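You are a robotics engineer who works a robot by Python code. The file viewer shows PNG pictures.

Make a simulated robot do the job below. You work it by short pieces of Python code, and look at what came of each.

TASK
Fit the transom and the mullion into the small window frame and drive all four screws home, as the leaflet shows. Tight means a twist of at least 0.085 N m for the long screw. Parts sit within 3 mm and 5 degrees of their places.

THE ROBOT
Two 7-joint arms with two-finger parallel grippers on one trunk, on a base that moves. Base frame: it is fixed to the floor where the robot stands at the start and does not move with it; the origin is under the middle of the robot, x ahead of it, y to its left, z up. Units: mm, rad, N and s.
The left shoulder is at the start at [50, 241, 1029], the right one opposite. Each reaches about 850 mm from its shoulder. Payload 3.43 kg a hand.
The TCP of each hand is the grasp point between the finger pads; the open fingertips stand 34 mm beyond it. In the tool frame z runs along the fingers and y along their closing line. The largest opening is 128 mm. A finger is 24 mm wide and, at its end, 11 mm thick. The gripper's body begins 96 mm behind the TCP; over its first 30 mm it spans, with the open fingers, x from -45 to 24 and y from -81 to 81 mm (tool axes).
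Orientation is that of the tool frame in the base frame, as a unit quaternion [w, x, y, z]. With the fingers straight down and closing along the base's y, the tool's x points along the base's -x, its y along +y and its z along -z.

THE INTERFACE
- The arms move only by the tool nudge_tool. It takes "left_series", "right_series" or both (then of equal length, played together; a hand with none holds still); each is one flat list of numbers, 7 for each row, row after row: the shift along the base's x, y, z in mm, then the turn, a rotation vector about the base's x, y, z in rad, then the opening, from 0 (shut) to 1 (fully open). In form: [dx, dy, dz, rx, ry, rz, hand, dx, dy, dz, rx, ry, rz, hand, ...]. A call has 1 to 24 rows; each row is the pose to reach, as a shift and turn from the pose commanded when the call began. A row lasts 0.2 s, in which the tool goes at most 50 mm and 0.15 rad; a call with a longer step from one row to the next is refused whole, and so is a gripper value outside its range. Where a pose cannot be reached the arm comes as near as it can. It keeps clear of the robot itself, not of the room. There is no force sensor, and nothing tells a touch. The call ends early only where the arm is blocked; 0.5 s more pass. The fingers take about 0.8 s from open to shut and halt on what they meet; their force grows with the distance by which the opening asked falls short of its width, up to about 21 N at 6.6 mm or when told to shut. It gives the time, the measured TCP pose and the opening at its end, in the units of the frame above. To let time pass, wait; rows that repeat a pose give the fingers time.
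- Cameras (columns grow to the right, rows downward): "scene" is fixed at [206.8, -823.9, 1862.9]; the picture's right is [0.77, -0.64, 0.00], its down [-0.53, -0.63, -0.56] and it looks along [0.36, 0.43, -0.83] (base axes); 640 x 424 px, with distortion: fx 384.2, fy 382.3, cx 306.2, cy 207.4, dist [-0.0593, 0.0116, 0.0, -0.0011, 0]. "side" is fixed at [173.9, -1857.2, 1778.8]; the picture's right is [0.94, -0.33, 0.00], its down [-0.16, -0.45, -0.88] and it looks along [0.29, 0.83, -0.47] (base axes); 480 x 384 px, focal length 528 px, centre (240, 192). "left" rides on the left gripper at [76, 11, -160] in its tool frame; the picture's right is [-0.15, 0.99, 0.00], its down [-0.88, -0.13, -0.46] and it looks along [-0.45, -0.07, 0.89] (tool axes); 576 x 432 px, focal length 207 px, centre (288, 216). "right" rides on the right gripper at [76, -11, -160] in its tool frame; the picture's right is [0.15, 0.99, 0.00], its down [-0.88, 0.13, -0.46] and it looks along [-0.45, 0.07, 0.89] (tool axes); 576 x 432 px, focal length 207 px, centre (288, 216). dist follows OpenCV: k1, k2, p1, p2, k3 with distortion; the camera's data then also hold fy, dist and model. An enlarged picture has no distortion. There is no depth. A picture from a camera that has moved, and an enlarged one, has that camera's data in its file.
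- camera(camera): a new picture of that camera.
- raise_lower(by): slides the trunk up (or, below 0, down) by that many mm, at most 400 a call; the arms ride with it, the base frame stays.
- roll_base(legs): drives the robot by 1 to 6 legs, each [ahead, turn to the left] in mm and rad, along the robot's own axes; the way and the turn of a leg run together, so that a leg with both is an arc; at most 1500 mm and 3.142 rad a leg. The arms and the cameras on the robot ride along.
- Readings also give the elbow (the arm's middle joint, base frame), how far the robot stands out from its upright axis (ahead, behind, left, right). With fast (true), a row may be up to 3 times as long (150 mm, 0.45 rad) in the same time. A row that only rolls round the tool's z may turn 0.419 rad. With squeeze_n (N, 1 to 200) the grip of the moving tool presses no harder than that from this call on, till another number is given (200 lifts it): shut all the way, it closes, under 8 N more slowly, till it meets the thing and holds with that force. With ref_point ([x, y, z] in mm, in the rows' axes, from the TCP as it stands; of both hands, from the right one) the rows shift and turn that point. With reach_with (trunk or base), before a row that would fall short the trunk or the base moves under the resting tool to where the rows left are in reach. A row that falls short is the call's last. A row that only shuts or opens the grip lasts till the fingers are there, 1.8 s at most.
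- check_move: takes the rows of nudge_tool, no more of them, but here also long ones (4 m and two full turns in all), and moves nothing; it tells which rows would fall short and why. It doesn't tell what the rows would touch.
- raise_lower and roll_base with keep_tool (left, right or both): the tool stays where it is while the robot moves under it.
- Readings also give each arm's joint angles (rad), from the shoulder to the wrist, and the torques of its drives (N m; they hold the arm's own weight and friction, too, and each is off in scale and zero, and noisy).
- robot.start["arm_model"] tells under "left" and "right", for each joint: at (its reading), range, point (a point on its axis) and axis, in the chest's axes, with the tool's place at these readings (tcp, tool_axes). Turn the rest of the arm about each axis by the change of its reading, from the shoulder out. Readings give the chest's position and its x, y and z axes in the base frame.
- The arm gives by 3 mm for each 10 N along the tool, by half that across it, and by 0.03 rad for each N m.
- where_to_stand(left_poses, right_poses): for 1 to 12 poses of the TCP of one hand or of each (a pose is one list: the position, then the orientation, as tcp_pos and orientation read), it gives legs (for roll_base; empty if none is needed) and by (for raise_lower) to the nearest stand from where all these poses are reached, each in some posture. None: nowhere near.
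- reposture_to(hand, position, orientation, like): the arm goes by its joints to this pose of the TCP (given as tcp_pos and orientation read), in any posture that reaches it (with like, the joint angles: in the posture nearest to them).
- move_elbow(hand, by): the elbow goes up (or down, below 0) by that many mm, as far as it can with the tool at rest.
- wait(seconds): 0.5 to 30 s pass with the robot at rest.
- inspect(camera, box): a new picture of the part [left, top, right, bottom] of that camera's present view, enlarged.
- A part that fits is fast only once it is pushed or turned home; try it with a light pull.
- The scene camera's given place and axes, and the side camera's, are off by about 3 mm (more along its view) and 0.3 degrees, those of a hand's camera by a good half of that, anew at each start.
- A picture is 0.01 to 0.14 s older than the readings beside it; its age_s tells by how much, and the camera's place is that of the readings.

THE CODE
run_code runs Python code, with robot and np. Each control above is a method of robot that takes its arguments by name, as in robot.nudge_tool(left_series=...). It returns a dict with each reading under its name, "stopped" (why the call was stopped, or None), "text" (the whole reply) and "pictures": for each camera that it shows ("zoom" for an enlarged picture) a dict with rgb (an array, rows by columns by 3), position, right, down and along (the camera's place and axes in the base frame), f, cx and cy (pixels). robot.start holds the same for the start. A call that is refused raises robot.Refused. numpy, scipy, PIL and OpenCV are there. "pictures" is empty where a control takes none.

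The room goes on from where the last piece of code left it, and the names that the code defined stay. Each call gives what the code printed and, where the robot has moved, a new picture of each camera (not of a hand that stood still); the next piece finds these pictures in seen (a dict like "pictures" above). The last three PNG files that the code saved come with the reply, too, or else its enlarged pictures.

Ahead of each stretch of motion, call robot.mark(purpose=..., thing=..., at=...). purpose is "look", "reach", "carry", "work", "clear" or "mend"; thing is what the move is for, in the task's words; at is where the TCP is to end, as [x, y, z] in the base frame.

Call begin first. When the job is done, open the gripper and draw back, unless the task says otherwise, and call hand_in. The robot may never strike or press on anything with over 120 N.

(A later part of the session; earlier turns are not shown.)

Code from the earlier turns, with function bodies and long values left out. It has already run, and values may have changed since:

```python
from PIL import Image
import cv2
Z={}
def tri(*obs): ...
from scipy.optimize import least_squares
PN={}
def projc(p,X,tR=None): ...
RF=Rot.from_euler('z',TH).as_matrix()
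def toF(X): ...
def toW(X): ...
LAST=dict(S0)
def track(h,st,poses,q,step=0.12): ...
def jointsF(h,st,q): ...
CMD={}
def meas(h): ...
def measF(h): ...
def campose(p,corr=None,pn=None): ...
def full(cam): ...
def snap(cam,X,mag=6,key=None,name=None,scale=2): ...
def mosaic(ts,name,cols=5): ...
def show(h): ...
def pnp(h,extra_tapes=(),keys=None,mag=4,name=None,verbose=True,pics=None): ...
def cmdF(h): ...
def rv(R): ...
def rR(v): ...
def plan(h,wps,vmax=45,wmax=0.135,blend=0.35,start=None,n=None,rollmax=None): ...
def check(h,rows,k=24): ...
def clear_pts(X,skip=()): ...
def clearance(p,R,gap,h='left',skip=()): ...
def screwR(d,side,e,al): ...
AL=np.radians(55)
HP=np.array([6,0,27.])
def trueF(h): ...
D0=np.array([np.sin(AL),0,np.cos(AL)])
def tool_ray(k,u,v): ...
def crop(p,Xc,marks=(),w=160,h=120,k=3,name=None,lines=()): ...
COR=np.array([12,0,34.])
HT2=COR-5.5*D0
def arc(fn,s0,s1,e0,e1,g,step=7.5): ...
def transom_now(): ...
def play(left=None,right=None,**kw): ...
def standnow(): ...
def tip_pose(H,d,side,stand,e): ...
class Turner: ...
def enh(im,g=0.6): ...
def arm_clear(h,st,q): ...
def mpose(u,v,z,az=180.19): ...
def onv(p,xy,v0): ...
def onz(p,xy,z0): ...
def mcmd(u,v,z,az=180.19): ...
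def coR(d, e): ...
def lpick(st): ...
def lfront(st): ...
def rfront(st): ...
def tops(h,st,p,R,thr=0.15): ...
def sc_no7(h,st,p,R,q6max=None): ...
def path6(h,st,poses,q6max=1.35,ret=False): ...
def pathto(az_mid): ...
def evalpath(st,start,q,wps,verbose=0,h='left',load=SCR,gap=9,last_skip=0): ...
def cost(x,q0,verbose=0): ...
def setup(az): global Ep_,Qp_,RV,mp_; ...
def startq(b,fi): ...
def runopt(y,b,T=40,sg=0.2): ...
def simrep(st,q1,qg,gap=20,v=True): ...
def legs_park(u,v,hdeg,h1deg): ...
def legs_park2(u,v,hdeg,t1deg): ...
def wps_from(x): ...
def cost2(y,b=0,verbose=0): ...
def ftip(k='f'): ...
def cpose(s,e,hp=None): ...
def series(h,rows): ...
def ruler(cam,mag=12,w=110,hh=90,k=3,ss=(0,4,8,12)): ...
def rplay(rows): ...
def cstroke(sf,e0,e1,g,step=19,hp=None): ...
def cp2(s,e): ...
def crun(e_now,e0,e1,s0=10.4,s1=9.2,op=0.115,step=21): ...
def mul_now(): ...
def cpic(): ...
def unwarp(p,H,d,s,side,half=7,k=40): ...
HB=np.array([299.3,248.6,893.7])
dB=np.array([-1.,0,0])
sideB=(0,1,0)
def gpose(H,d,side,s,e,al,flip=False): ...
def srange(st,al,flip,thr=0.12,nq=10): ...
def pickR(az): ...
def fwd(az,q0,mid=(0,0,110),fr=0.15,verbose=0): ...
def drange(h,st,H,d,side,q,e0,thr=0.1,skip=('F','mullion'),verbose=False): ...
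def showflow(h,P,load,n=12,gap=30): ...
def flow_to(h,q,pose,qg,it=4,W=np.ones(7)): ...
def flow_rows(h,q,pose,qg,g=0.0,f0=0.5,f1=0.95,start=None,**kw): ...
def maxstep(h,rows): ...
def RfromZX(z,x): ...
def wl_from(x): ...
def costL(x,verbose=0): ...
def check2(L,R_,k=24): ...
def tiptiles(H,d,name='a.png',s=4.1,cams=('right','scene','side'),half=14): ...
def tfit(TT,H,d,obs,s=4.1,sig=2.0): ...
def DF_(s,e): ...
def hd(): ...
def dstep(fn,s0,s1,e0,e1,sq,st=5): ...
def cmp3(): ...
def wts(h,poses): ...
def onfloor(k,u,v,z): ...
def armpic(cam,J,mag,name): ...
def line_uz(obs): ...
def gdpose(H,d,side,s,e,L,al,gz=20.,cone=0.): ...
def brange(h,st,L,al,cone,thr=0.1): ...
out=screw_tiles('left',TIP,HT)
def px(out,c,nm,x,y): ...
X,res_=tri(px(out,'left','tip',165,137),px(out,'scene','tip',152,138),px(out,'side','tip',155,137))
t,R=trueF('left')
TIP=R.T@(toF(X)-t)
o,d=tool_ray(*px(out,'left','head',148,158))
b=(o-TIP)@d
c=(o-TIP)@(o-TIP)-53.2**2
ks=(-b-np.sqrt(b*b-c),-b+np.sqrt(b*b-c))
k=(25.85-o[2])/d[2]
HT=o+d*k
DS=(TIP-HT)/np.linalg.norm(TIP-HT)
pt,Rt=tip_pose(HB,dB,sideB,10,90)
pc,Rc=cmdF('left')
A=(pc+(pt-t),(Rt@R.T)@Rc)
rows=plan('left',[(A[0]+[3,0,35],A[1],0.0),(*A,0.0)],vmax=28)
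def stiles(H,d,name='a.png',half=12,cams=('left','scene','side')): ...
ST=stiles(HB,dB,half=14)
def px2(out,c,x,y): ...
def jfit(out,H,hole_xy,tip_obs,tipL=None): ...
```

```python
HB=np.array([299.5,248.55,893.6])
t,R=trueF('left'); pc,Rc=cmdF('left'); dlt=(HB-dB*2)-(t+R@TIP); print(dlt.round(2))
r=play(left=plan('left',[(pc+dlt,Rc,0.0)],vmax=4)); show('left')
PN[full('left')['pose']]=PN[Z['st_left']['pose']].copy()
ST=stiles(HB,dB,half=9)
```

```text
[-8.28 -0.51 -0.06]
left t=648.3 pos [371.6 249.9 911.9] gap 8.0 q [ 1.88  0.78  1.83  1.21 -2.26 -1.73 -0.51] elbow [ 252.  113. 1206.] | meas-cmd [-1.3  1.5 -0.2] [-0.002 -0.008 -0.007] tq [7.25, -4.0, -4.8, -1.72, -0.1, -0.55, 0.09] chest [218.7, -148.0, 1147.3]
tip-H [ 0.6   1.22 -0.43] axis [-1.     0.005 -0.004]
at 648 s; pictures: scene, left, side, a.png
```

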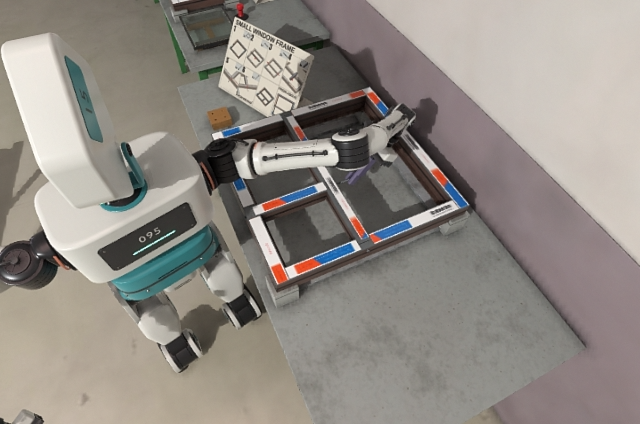

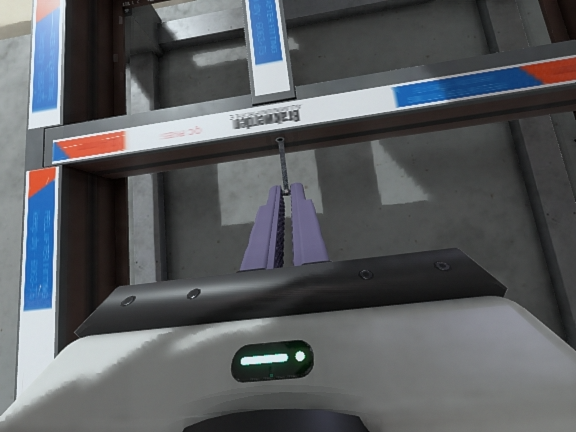

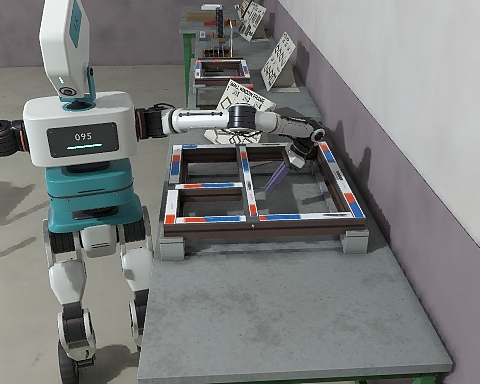

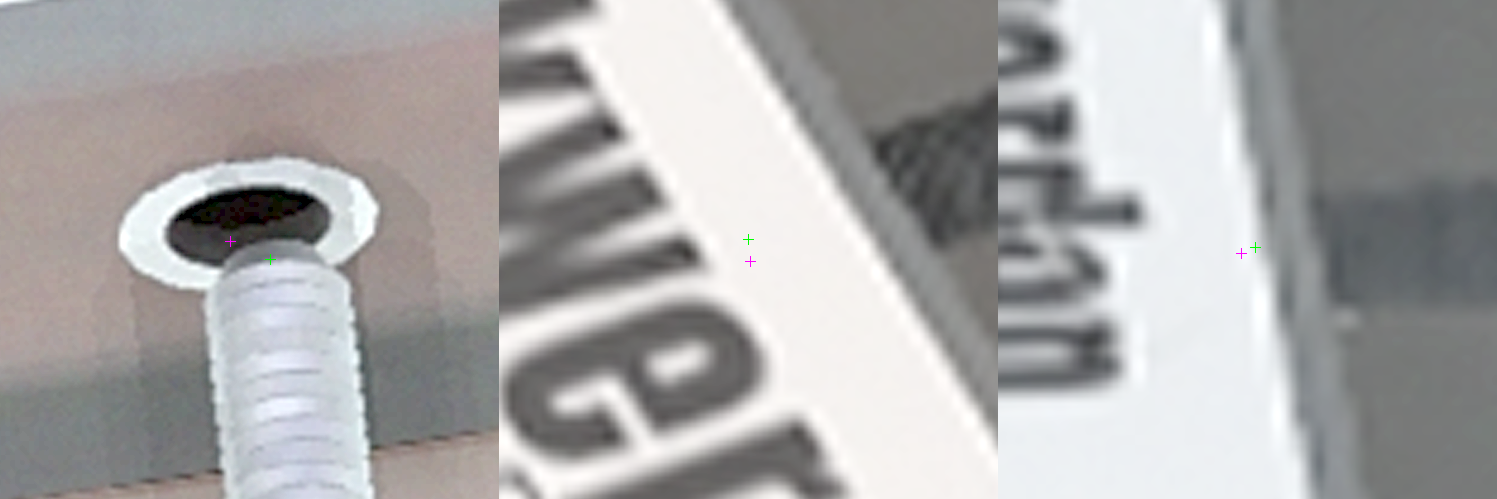

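```python
pc,Rc=cmdF('left'); c0=pc+[0,-1.0,0.1]
rows=[(c0+dB*s,Rc,0.0) for s in(0.0,0.8,2.2,4.5,8,12)]
r=play(left=rows); show('left'); pnp('left'); ST=stiles(HB,dB,half=14)
t,R=trueF('left'); p=snap('left',toW(t+R@(HP+D0*20)),5,name='b.png')
```

```text
left t=649.8 pos [359.8 248.2 911.2] gap 8.0 q [ 1.89  0.74  1.83  1.28 -2.26 -1.71 -0.54] elbow [ 246.  107. 1209.] | meas-cmd [-1.1  0.8 -1. ] [-0.004 -0.009 -0.006] tq [6.84, -4.51, -5.17, -2.17, -0.17, -0.65, 0.14] chest [218.6, -148.1, 1147.3]
pnp left N 296 med 0.11 pn [-1.01 -1.13 -0.27] [ 0.001  0.002 -0.   ] sd [0.23 0.25 0.35] [0.001 0.001 0.001]
   true [360.25 246.82 911.58] true-meas [ 0.42 -1.34  0.38] [ 0.001  0.001 -0.   ] true-cmd [-0.65 -0.51 -0.66] [-0.004 -0.007 -0.006]
tip-H [-11.16  -1.63  -1.32] axis [-1.     0.005 -0.004]
at 650 s; pictures: scene, left, side, a.png, b.png
```

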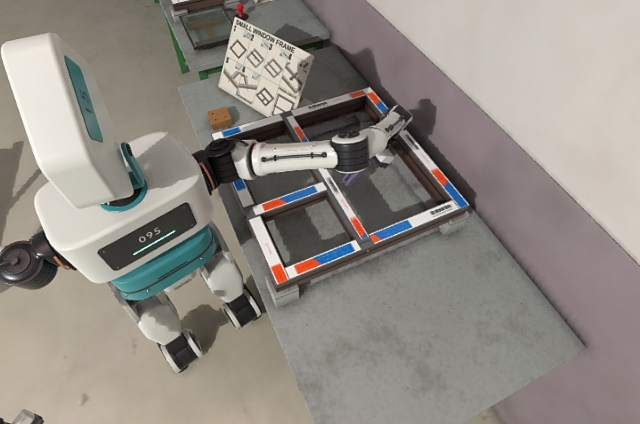

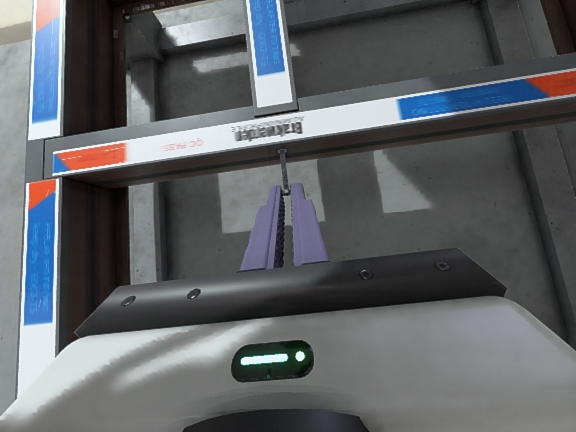

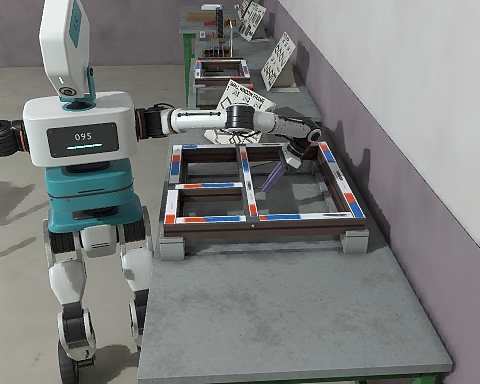

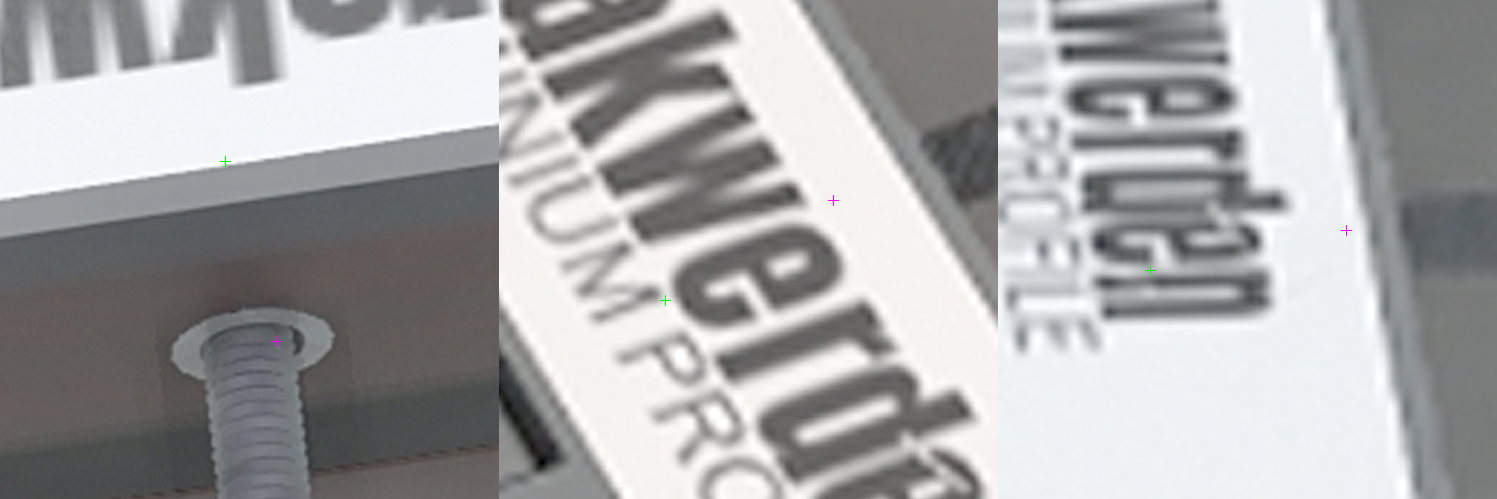

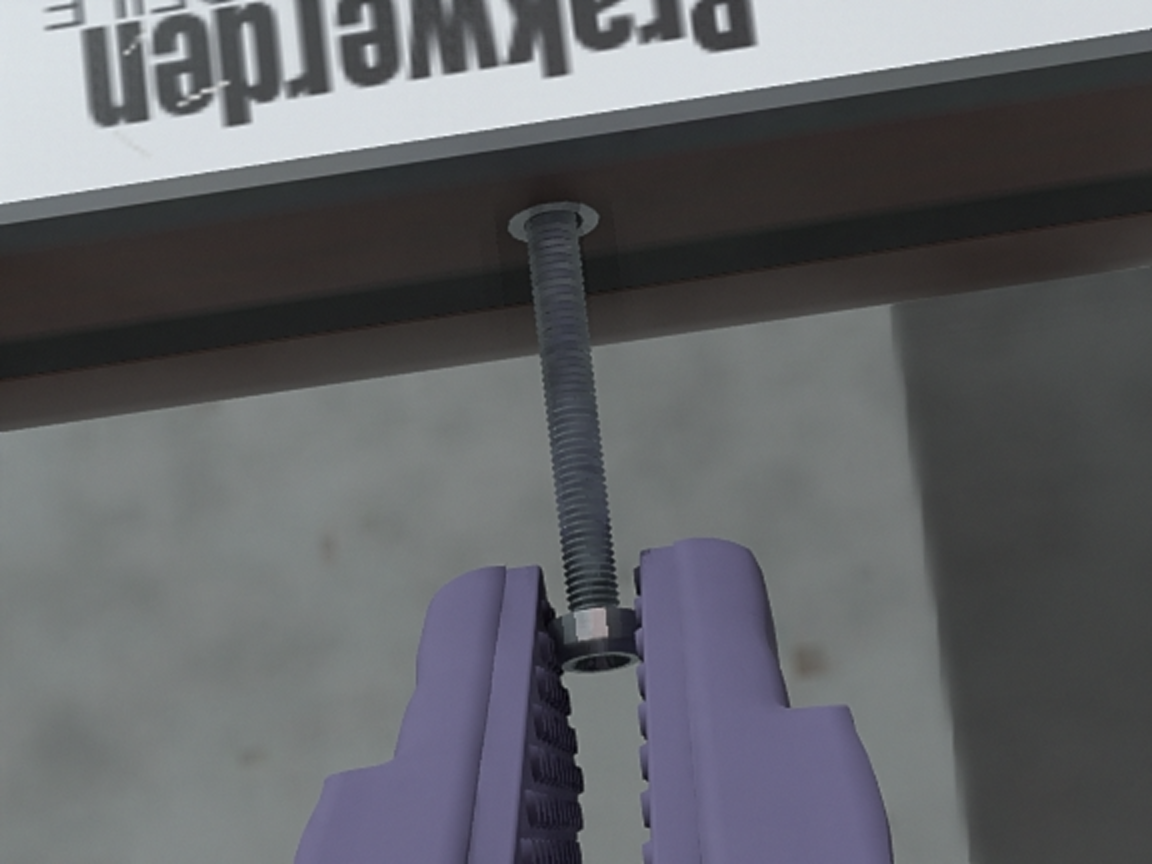

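```python
pc,Rc=cmdF('left'); pm_,Rm_=measF('left')
HTtrue=HB-dB*43.4
OB=HTtrue-(pc+Rc@HT); print('true-cmd at head',OB.round(2)); MB=HTtrue-(pm_+Rm_@HT); print('true-meas at head',MB.round(2))
def fpose(s,e,hp):
    R=screwR(dB,sideB,np.radians(e),AL); return HB-dB*s-OB-R@hp,R
print('rot diff',rv(fpose(43.4,90,HT)[1]@Rc.T).round(3))
feed=arc(lambda s,e: fpose(s,e,HT),43.0,14.2,90,30,0.0,7.5)
stroke=arc(lambda s,e: fpose(s,e,HT2),13,10,30,160,0.0,9)
t_=check('left',feed+stroke)
S2=standnow(); tr=track('left',S2,[r_[:2] for r_ in feed+stroke],np.array(LAST['left_joint angles']))
for (p,R,g),(q,e) in list(zip(feed+stroke,tr))[::2]: print(q.round(2),clearance(p,R,10,'left',('T','mullion')),arm_clear('left',S2,q),toF(toW(jointsF('left',S2,q)[3])).round(0))
```

```text
true-cmd at head [0.06 1.43 0.32]
true-meas at head [0.97 0.56 1.51]
rot diff [-0.003  0.009 -0.01 ]
check left every row is in reach
[ 1.85  0.72  1.84  1.27 -2.28 -1.72 -0.5 ] ((96.3, 'table'), (130.3, 'table')) (174, 'B') [ 243.  100. 1203.]
[ 1.72  0.6   1.85  1.28 -2.33 -1.71 -0.33] ((93.1, 'table'), (123.7, 'table')) (168, 'B') [ 222.   64. 1180.]
[ 1.59  0.5   1.85  1.24 -2.39 -1.74 -0.15] ((91.2, 'table'), (97.3, 'R')) (136, 'R') [ 203.   40. 1147.]
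[ 1.45  0.44  1.86  1.16 -2.44 -1.81  0.02] ((90.8, 'table'), (59.0, 'R')) (85, 'R') [ 188.   29. 1110.]
[ 1.35  0.41  1.86  1.08 -2.49 -1.88  0.15] ((91.5, 'table'), (39.9, 'R')) (45, 'R') [ 180.   28. 1081.]
[ 1.48  0.44  1.86  1.18 -2.44 -1.8   0.  ] ((92.2, 'table'), (63.1, 'R')) (92, 'R') [ 187.   27. 1116.]
[ 1.64  0.49  1.85  1.31 -2.38 -1.71 -0.21] ((93.4, 'table'), (106.1, 'R')) (151, 'R') [ 201.   38. 1161.]
[ 1.81  0.59  1.84  1.39 -2.32 -1.66 -0.43] ((96.4, 'table'), (128.7, 'table')) (167, 'body') [ 220.   66. 1200.]
[ 1.96  0.73  1.82  1.41 -2.28 -1.67 -0.65] ((98.2, 'table'), (131.9, 'table')) (183, 'body') [ 243.  109. 1226.]
[ 2.1   0.89  1.79  1.38 -2.24 -1.74 -0.84] ((94.5, 'table'), (124.0, 'table')) (175, 'B') [ 264.  162. 1234.]
[ 2.21  1.07  1.78  1.29 -2.21 -1.84 -1.01] ((92.5, 'table'), (115.1, 'table')) (150, 'B') [ 280.  217. 1222.]
[ 2.3   1.27  1.8   1.15 -2.19 -1.98 -1.13] ((92.4, 'table'), (103.0, 'table')) (117, 'B') [ 289.  270. 1193.]
[ 2.94  1.4   1.44  1.07 -2.33 -1.98 -1.15] ((93.5, 'table'), (78.7, 'table')) (100, 'L') [ 284.  324. 1179.]
at 650 s; pictures: scene, side
```

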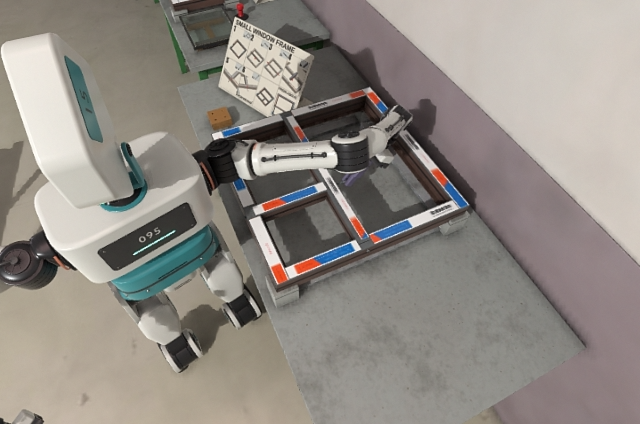

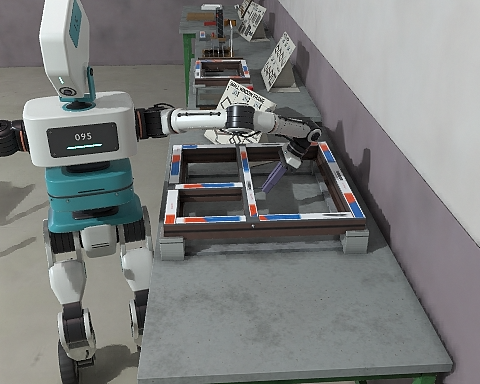

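```python
feed=arc(lambda s,e: fpose(s,e,HT),43.0,14.4,90,27,0.0,7.0)
r=play(left=feed); show('left'); pnp('left')
def bpic(w=95,hh=110,k=2.4,lines=True):
    t,R=trueF('left'); Xc=t+R@(COR-4.2*D0); p=snap('left',toW(Xc),6); return enh(crop(p,Xc,w=w,h=hh,k=k)[0])
def bruler(cam='side',mag=12,w=110,hh=70,k=3,ss=(0,4,8,12)):
    p=snap(cam,toW(HB-dB*6),mag); im,M=crop(p,HB-dB*6,w=w,h=hh,k=k); im=enh(im)
    for s in ss:
        Xs=np.array([HB-dB*s+[0,0,z] for z in(-7,7)]); a=np.array([M@[*b,1] for b in projc(p,toW(Xs))]); cv2.polylines(im,[np.round(a*16).astype(np.int32)],False,(0,255,0) if s else (255,0,0),1,cv2.LINE_AA,4)
    return im
Image.fromarray(bpic()).save('a.png'); Image.fromarray(bruler()).save('b.png')
```

```text
left t=652.1 pos [331.7 232.3 901.5] gap 8.0 q [ 1.33  0.41  1.86  1.06 -2.52 -1.9   0.18] elbow [ 176.   31. 1074.] | meas-cmd [-0.3  1.9 -0.4] [ 0.002  0.003 -0.008] tq [11.49, 2.42, -5.15, 0.51, -0.27, -1.11, 0.12] chest [219.5, -146.7, 1144.6]
pnp left N 470 med 0.07 pn [-1.3   0.36 -0.26] [-0.001  0.    -0.   ] sd [0.4  1.16 0.31] [0.001 0.002 0.001]
   true [331.99 230.3  900.79] true-meas [ 0.26 -2.01 -0.71] [-0.001 -0.002 -0.003] true-cmd [-0.08 -0.11 -1.1 ] [ 0.001  0.001 -0.011]
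at 652 s; pictures: scene, left, side, a.png, b.png
```

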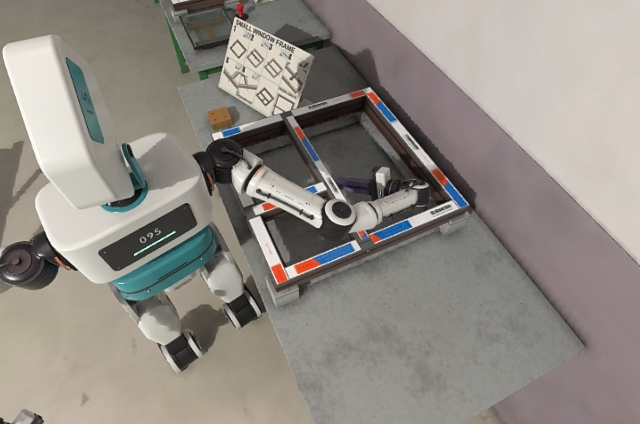

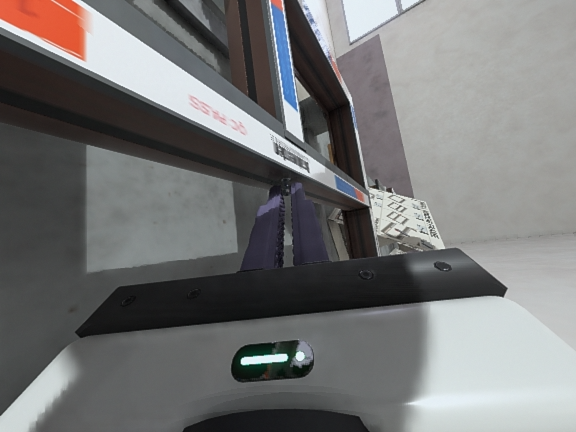

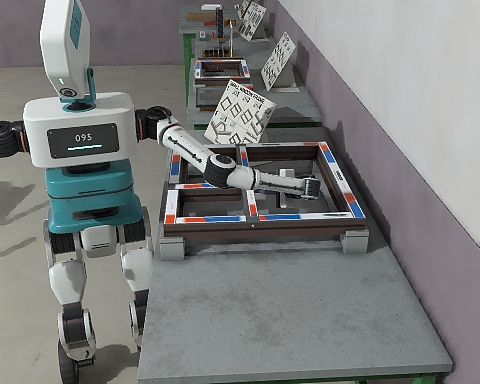

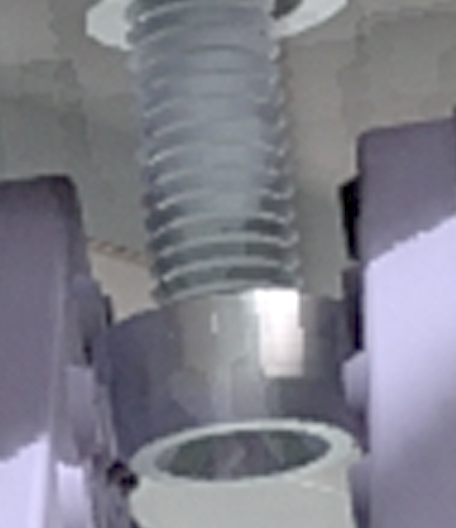

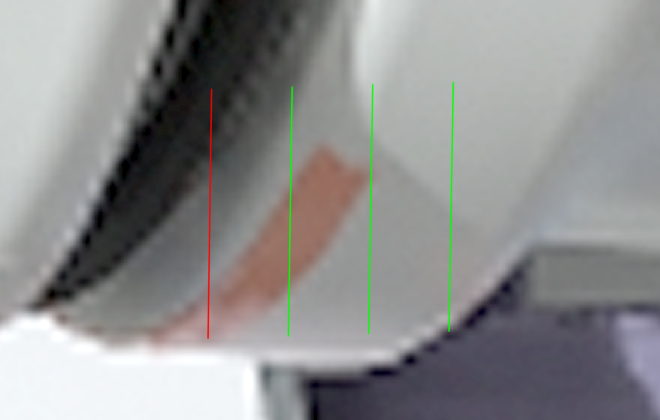

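```python
TB=Turner('left',HB,dB,sideB); TB.tab={27:OB+[0,-0.27,0.53],90:OB.copy()}; TB.smin=6.6
robot.mark(purpose='work',thing='back screw',at=toW(TB(6.6,90)[0]).round(0).tolist())
pc,Rc=cmdF('left')
r=play(left=[(pc,Rc,0.115),(*TB(14.3,27),0.115),(*TB(14.3,27),0.115),(*TB(14.3,27),0.0)]); show('left'); ims=[bpic(hh=150)]
rows=arc(lambda f,e: TB(np.interp(f,[0,0.45,1],[13.8,9.6,8.8]),e),0,1,27,146,0.0,7.5)
r=play(left=rows); show('left'); pnp('left'); ims.append(bpic(hh=150)); mosaic(ims,'a.png',2); Image.fromarray(bruler()).save('b.png')
```

```text
left t=654.0 pos [336.6 229.2 900.7] gap 8.1 q [ 1.33  0.43  1.86  1.02 -2.51 -1.92  0.19] elbow [ 182.   35. 1071.] | meas-cmd [-0.9  0.5 -1.6] [ 0.     0.001 -0.006] tq [10.9, 3.22, -5.09, 1.04, -0.62, -0.58, 0.09] chest [219.2, -146.9, 1144.5]
left t=657.9 pos [331.7 263.5 905.6] gap 8.1 q [ 2.32  1.24  1.77  1.19 -2.19 -1.97 -1.14] elbow [ 288.  265. 1196.] | meas-cmd [-0.3 -1.   0.6] [-0.004 -0.006  0.007] tq [0.58, -9.41, -3.23, -2.0, -0.23, -0.98, 0.05] chest [219.0, -147.2, 1143.4]
pnp left N 270 med 0.05 pn [-2.28  0.63 -0.12] [ 0. -0.  0.] sd [0.37 1.16 0.28] [0.001 0.002 0.001]
   true [331.27 266.33 904.56] true-meas [-0.45  2.79 -1.04] [-0.002  0.     0.001] true-cmd [-0.8   1.82 -0.45] [-0.006 -0.006  0.008]
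at 658 s; pictures: scene, left, side, a.png, b.png
```

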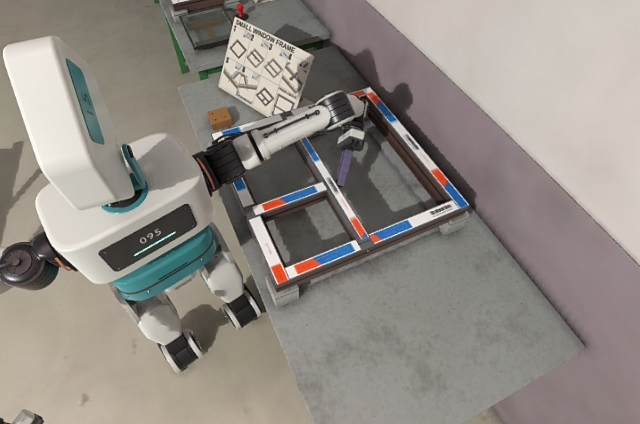

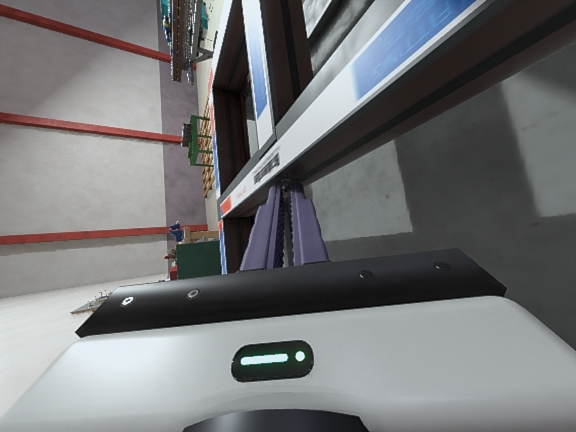

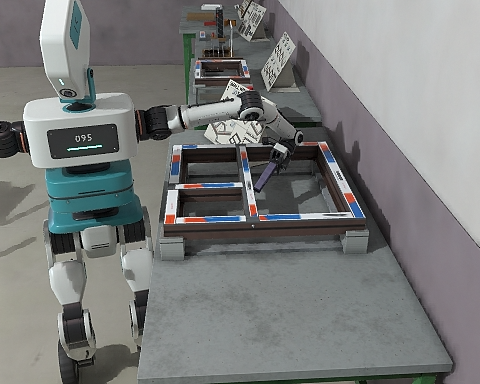

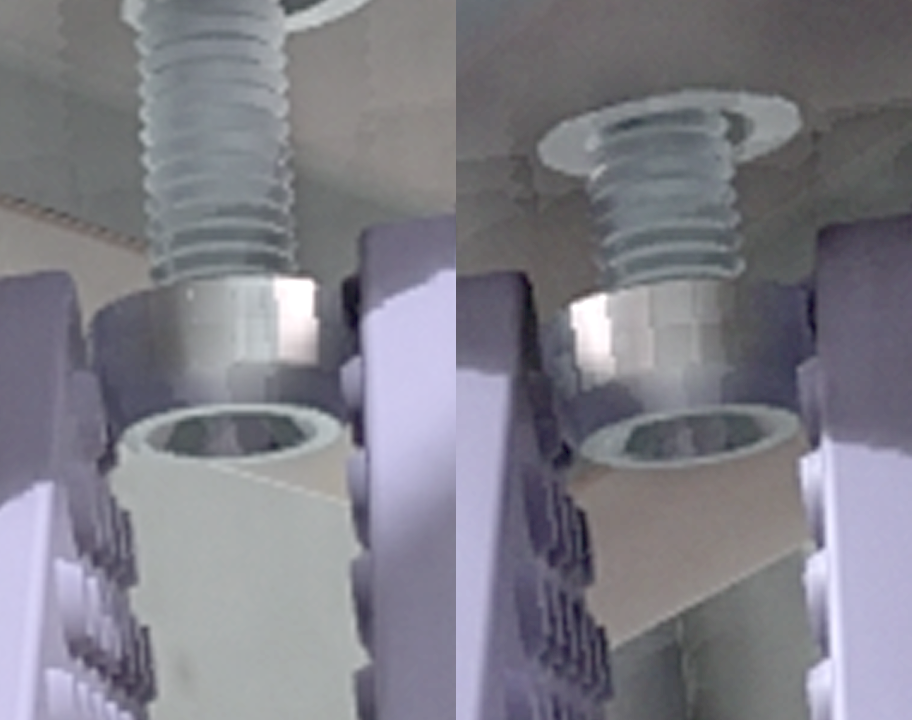

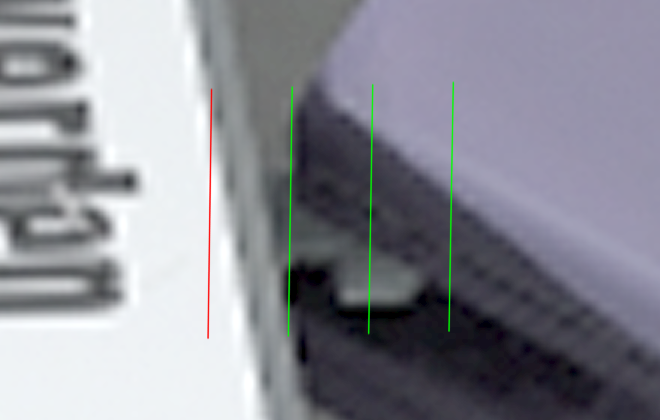

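```python
TB.tab[146]=OB+[0,0.0,0.0]
def brun(s,e_now,n,ds=0.46,push=0.5,e0=27,e1=144,op=0.115):
    global ims
    for i in range(n):
        r=play(left=[(*TB(s,e_now),op)]+arc(TB,s+0.2,s,e_now,e0,op,8.3)+[(*TB(s,e0),0.0)])
        if r.get('stopped'): return s,None
        g0=LAST['left_finger_gap']; a=bpic(w=80,hh=105,k=1.7)
        r=play(left=arc(TB,s-push*0.5,s-ds-push,e0,e1,0.0,8.3)); s-=ds; e_now=e1
        ims.append(np.vstack([a,bpic(w=80,hh=105,k=1.7),cv2.resize(bruler(w=80,hh=50,k=3),(a.shape[1],170))]))
        print('t',LAST['t'],'gap',g0,LAST['left_finger_gap'],np.round(LAST['left_joint angles'],2),((meas('left')[0]-CMD['left'][0])@RF).round(1))
        if r.get('stopped'): return s,None
    return s,e_now
ims=[]; sB,eB=brun(10.2,146,4); mosaic(ims,'a.png',4); print(sB)
```

```text
t 665.8 gap 8.0 8.0 [ 2.32  1.23  1.77  1.2  -2.2  -1.96 -1.13] [-0.4  0.5  0.2]
t 674.5 gap 8.0 8.0 [ 2.35  1.23  1.76  1.2  -2.21 -1.94 -1.12] [ 0.2 -0.5  0.5]
t 683.0 gap 8.1 8.1 [ 2.37  1.23  1.74  1.2  -2.22 -1.94 -1.12] [-1.6 -0.2  1.2]
t 691.4 gap 7.9 7.9 [ 2.38  1.23  1.74  1.2  -2.22 -1.93 -1.12] [-0.   0.8  0.6]
8.359999999999996
at 691 s; pictures: scene, side, a.png
```

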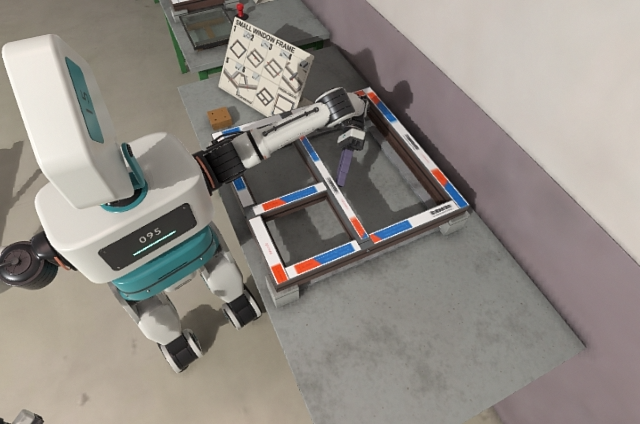

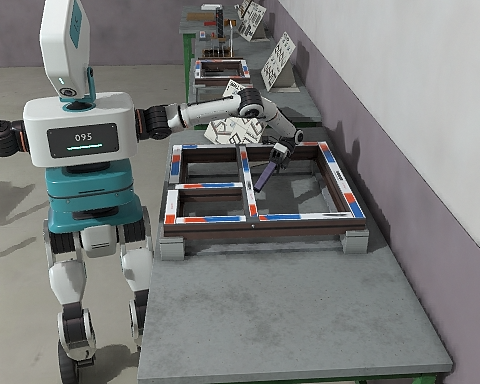

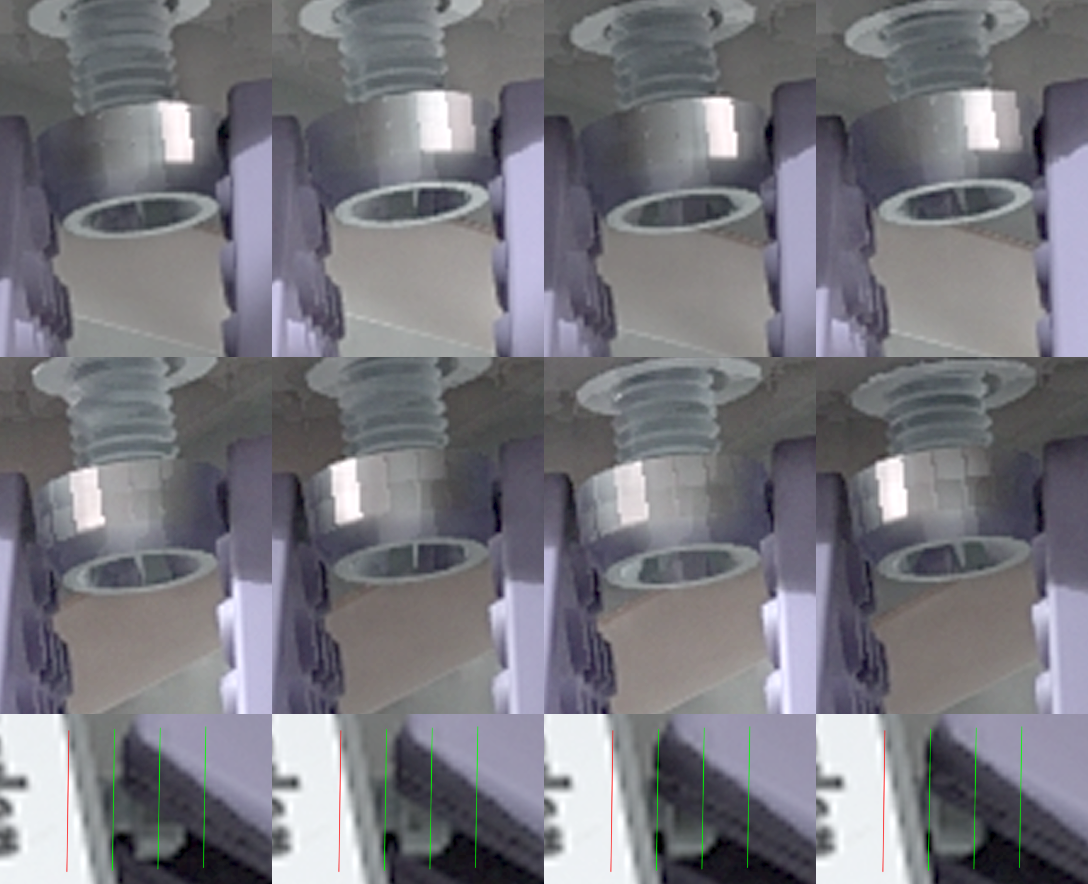

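```python
TB.smin=5.7
ims=[]; sB,eB=brun(7.9,eB,6); mosaic(ims,'a.png',6); print(sB)
```

```text
t 700.0 gap 8.0 8.0 [ 2.43  1.23  1.71  1.22 -2.24 -1.92 -1.11] [0.6 1.3 1.3]
t 708.4 gap 8.0 8.0 [ 2.44  1.23  1.72  1.21 -2.25 -1.92 -1.1 ] [-0.4 -0.4  0.6]
t 716.9 gap 8.0 8.0 [ 2.38  1.25  1.76  1.2  -2.24 -1.91 -1.11] [ 0.2 -0.6 -0.3]
t 725.4 gap 8.1 8.1 [ 2.4   1.25  1.76  1.2  -2.25 -1.9  -1.11] [-0.8  0.8  0.8]
t 733.8 gap 8.0 8.0 [ 2.48  1.24  1.7   1.21 -2.27 -1.9  -1.1 ] [0.5 1.  0.1]
t 742.2 gap 8.0 8.1 [ 2.49  1.24  1.7   1.21 -2.28 -1.89 -1.09] [-0.4  0.6  0.4]
5.140000000000001
at 742 s; pictures: scene, side, a.png
```

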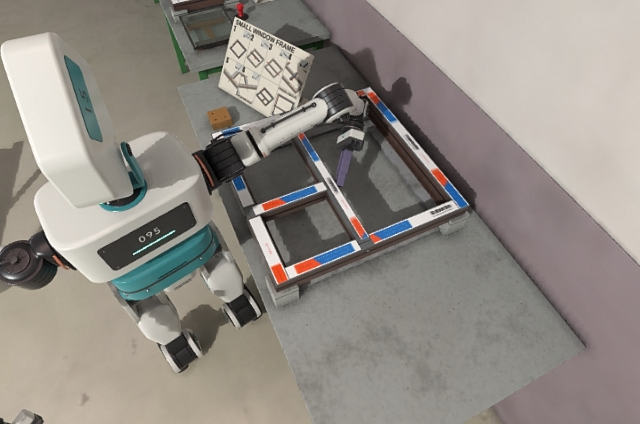

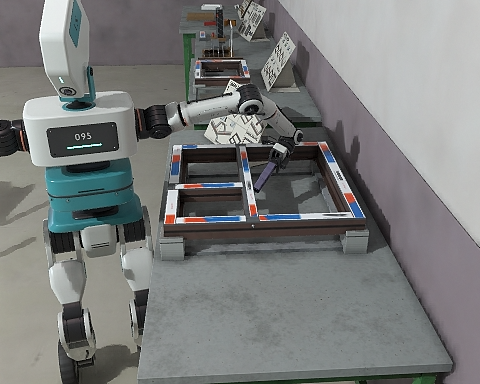

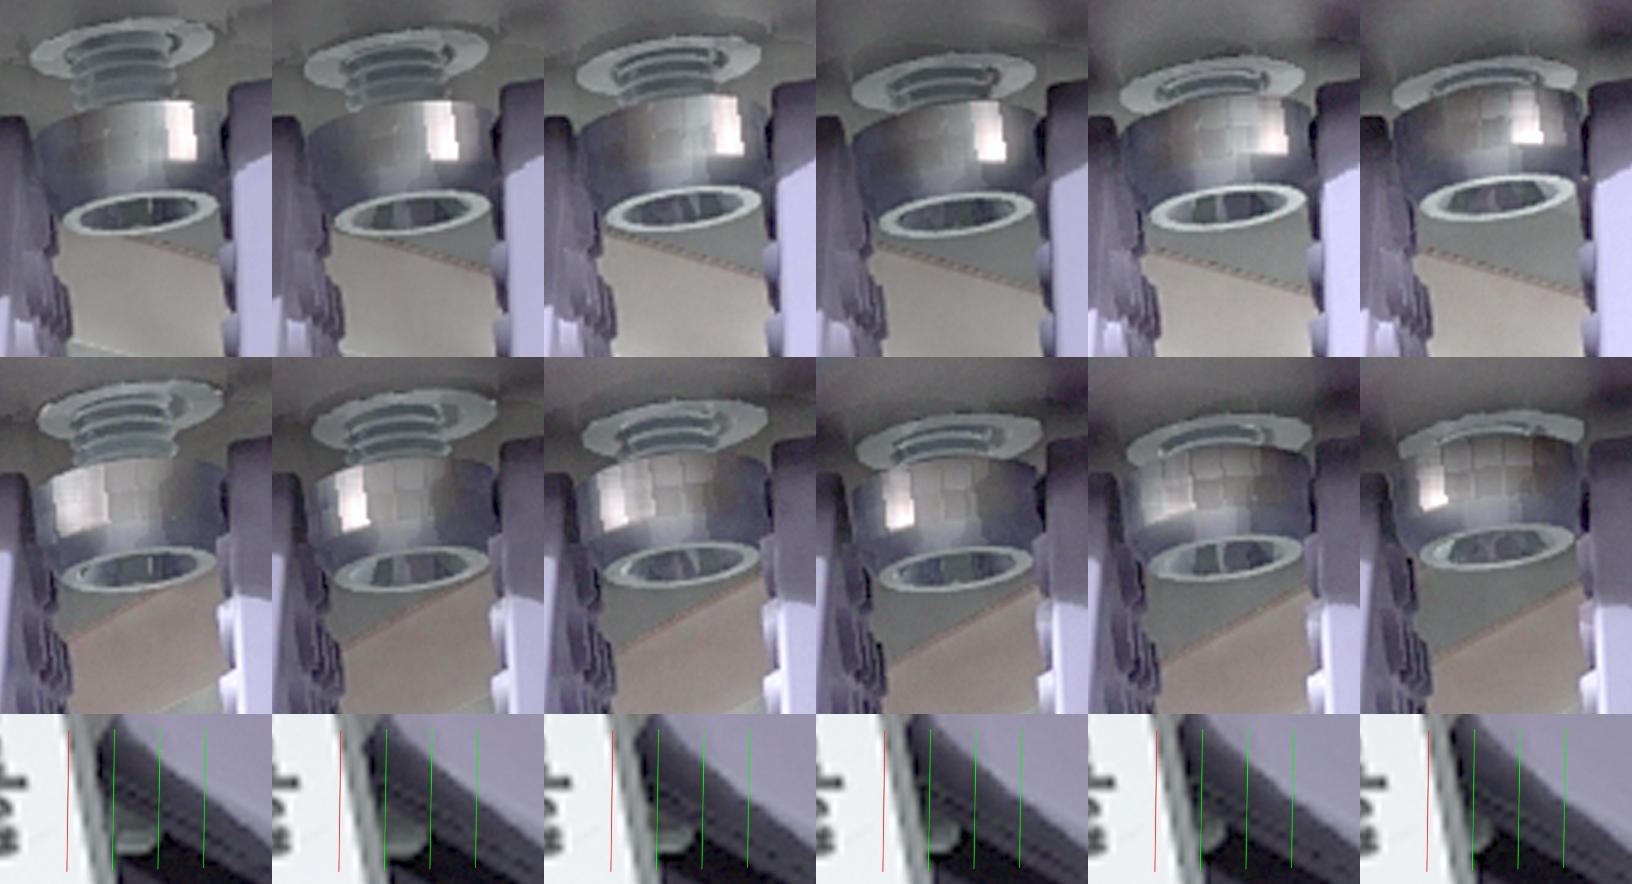

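```python
TB.smin=5.4
ims=[]; sB,eB=brun(5.4,eB,3); mosaic(ims,'a.png',3)
```

```text
t 751.0 gap 8.0 8.0 [ 2.45  1.23  1.71  1.22 -2.26 -1.9  -1.11] [ 0.5 -0.1  0.1]
t 759.4 gap 8.1 8.0 [ 2.47  1.23  1.7   1.22 -2.26 -1.9  -1.1 ] [-0.8  1.2  0.4]
t 767.8 gap 7.9 8.0 [ 2.5   1.24  1.7   1.21 -2.28 -1.89 -1.1 ] [ 0.8  0.8 -0.4]
at 768 s; pictures: scene, side, a.png
```

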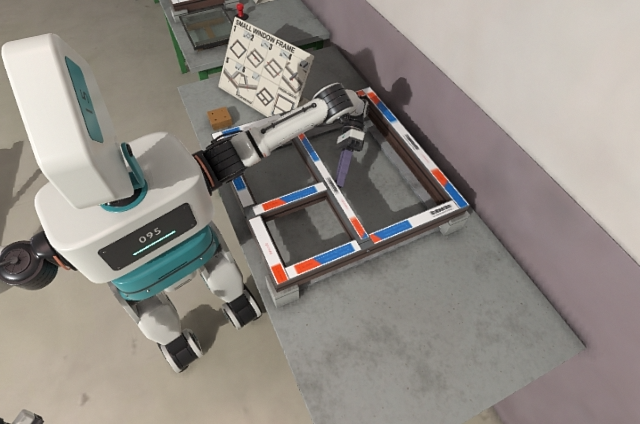

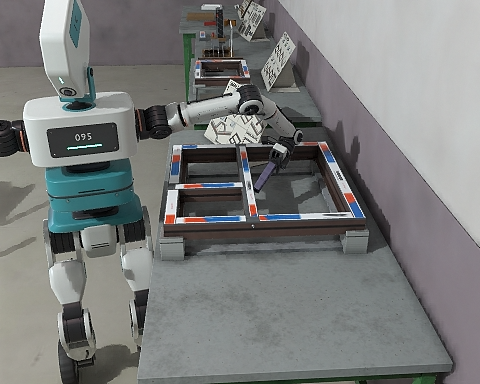

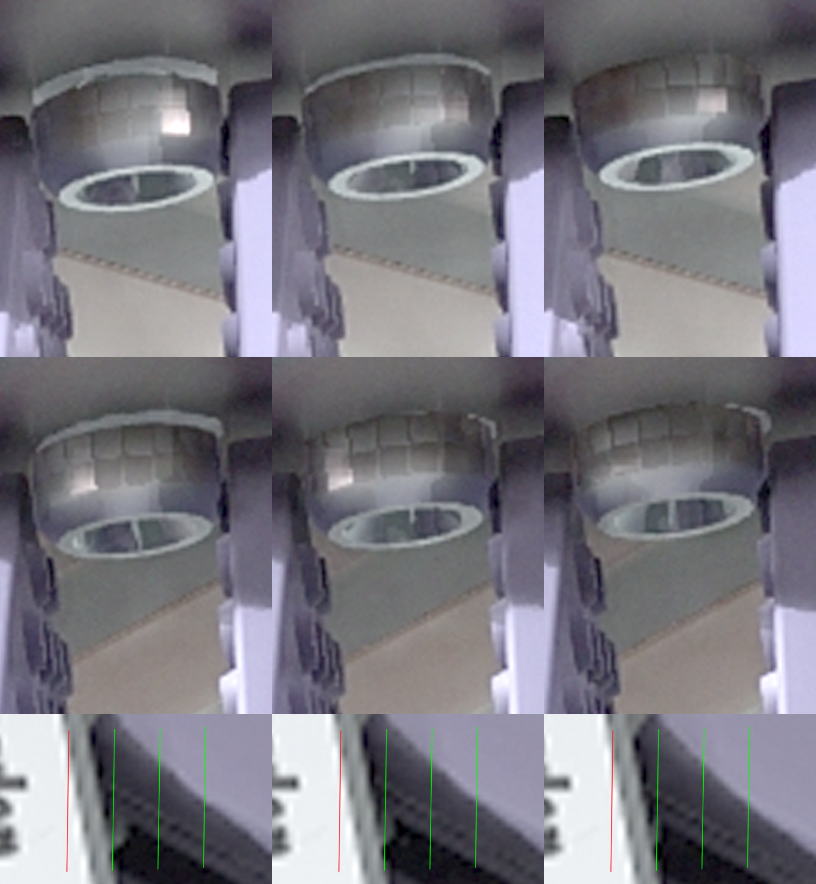

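```python
TB.smin=4.6; e0,e1=27,144
def ppic():
    t,R=trueF('left'); Xc=t+R@(COR-2.5*D0); p=snap('left',toW(Xc),6); return enh(crop(p,Xc,w=70,h=60,k=3.4)[0])
PP_=[ppic()]
r=play(left=[(*TB(5.4,eB),0.115)]+arc(TB,5.6,4.6,eB,e0,0.115,8.3)+[(*TB(4.6,e0),0.0)]); show('left'); PP_.append(ppic())
r=play(left=arc(TB,4.6,4.6,e0,e1,0.0,8.3)); show('left'); PP_.append(ppic()); eB=e1
mosaic(PP_,'a.png',3); transom_now(); mul_now()
```

```text
left t=772.9 pos [327.9 231.  903.8] gap 8.1 q [ 1.39  0.42  1.95  1.07 -2.6  -1.86  0.24] elbow [ 182.   29. 1090.] | meas-cmd [0.1 2.3 1.5] [ 0.008  0.    -0.005] tq [10.92, 0.78, -3.48, 1.24, 0.38, -0.96, 0.1] chest [218.4, -146.2, 1147.0]
left t=776.6 pos [329.3 264.  906.4] gap 8.0 q [ 2.44  1.23  1.72  1.22 -2.25 -1.9  -1.11] elbow [ 286.  271. 1213.] | meas-cmd [ 1.4 -0.1  0.8] [-0.005 -0.01   0.01 ] tq [0.45, -10.85, -3.15, -1.25, -0.73, -1.23, 0.04] chest [218.1, -147.0, 1149.8]
obj [279.02 308.   909.5 ] [-0. -0. -0.] sd [0.04 3.   0.01] [0. 0. 0.] [('scene', 87, 0.18), ('scene', 54, 0.13)]
obj [143.86 247.83 910.11] [-0.001 -0.001 -0.003] sd [0.06 0.12 0.17] [0.003 0.002 0.001] [('scene', 160, 0.14), ('scene', 159, 0.12), ('side', 30, 0.27)]
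at 777 s; pictures: scene, side, a.png, b.png
```

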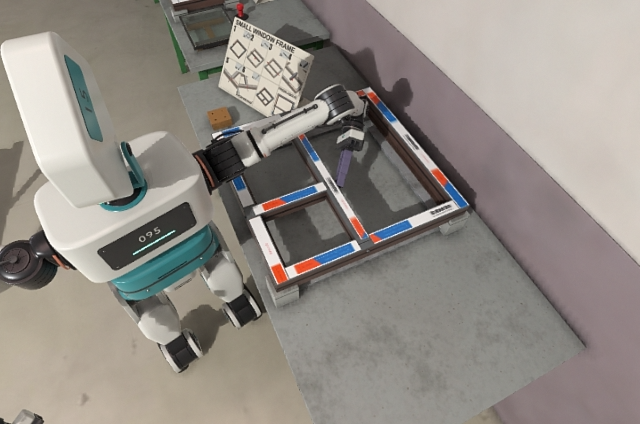

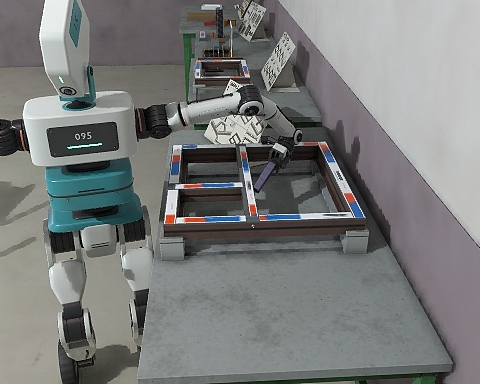

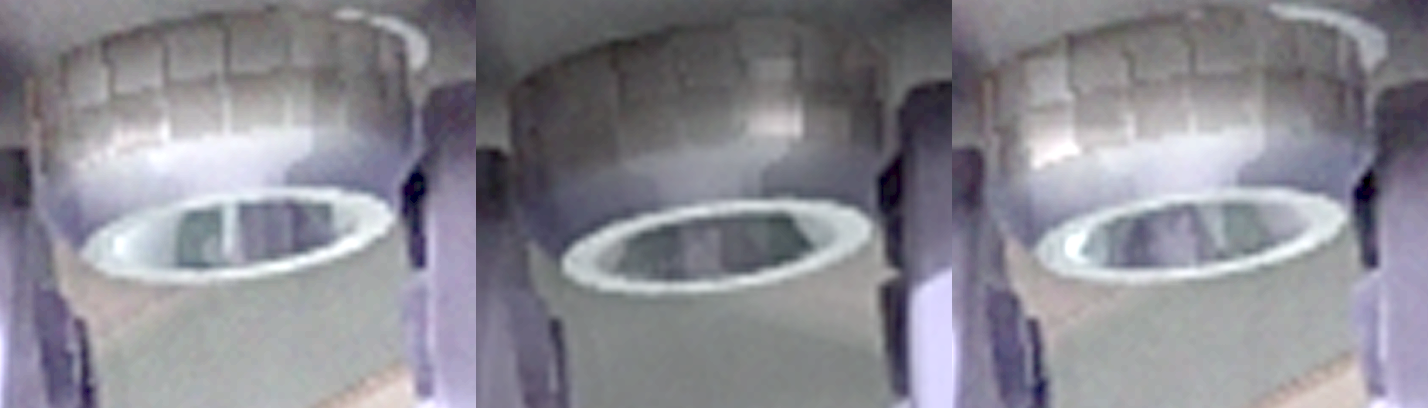

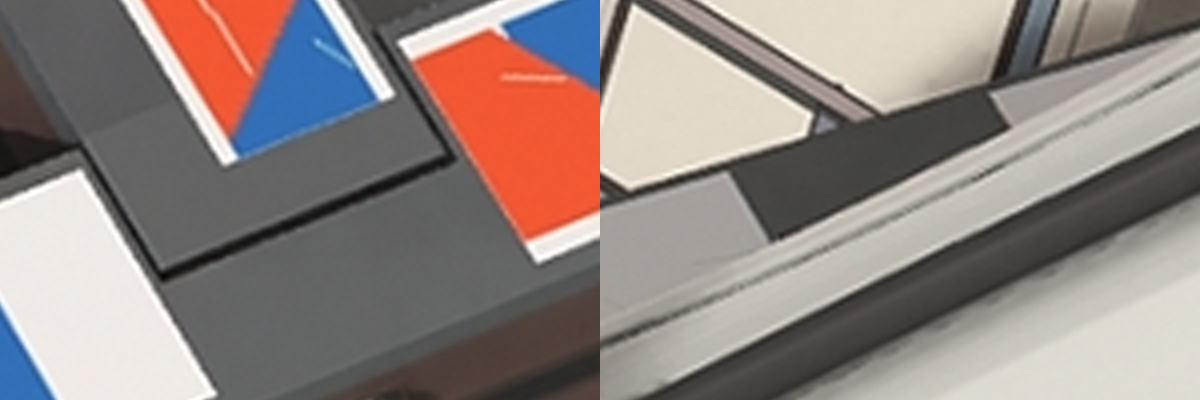

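```python
import inspect as _i
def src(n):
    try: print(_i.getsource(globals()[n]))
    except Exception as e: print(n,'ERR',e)
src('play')
import dis
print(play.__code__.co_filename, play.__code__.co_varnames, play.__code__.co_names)
```

```text
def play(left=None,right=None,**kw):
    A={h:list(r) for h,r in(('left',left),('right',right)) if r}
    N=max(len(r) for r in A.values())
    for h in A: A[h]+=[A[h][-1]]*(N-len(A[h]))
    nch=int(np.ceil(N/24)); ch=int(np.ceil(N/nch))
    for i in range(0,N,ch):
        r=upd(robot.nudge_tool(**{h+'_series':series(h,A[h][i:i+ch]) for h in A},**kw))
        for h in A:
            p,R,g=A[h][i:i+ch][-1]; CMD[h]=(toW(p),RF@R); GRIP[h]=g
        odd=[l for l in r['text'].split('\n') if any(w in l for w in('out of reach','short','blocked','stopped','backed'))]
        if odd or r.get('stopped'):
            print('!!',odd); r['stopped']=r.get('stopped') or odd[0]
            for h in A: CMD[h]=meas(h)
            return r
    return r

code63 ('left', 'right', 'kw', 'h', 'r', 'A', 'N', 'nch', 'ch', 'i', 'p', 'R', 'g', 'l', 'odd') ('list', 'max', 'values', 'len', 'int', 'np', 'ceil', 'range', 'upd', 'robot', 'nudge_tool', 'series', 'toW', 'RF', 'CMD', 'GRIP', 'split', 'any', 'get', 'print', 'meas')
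at 777 s; pictures: none, as the robot has not moved
```

```python
ims=[]
for c in ['scene','side','right']:
    p=robot.camera(camera=c)['pictures'][c]
    im=cv2.resize(p['rgb'],None,fx=2,fy=2,interpolation=cv2.INTER_CUBIC)
    Image.fromarray(im).save({'scene':'a.png','side':'b.png','right':'c.png'}[c])
```

```text
at 777 s; pictures: a.png, b.png, c.png
```

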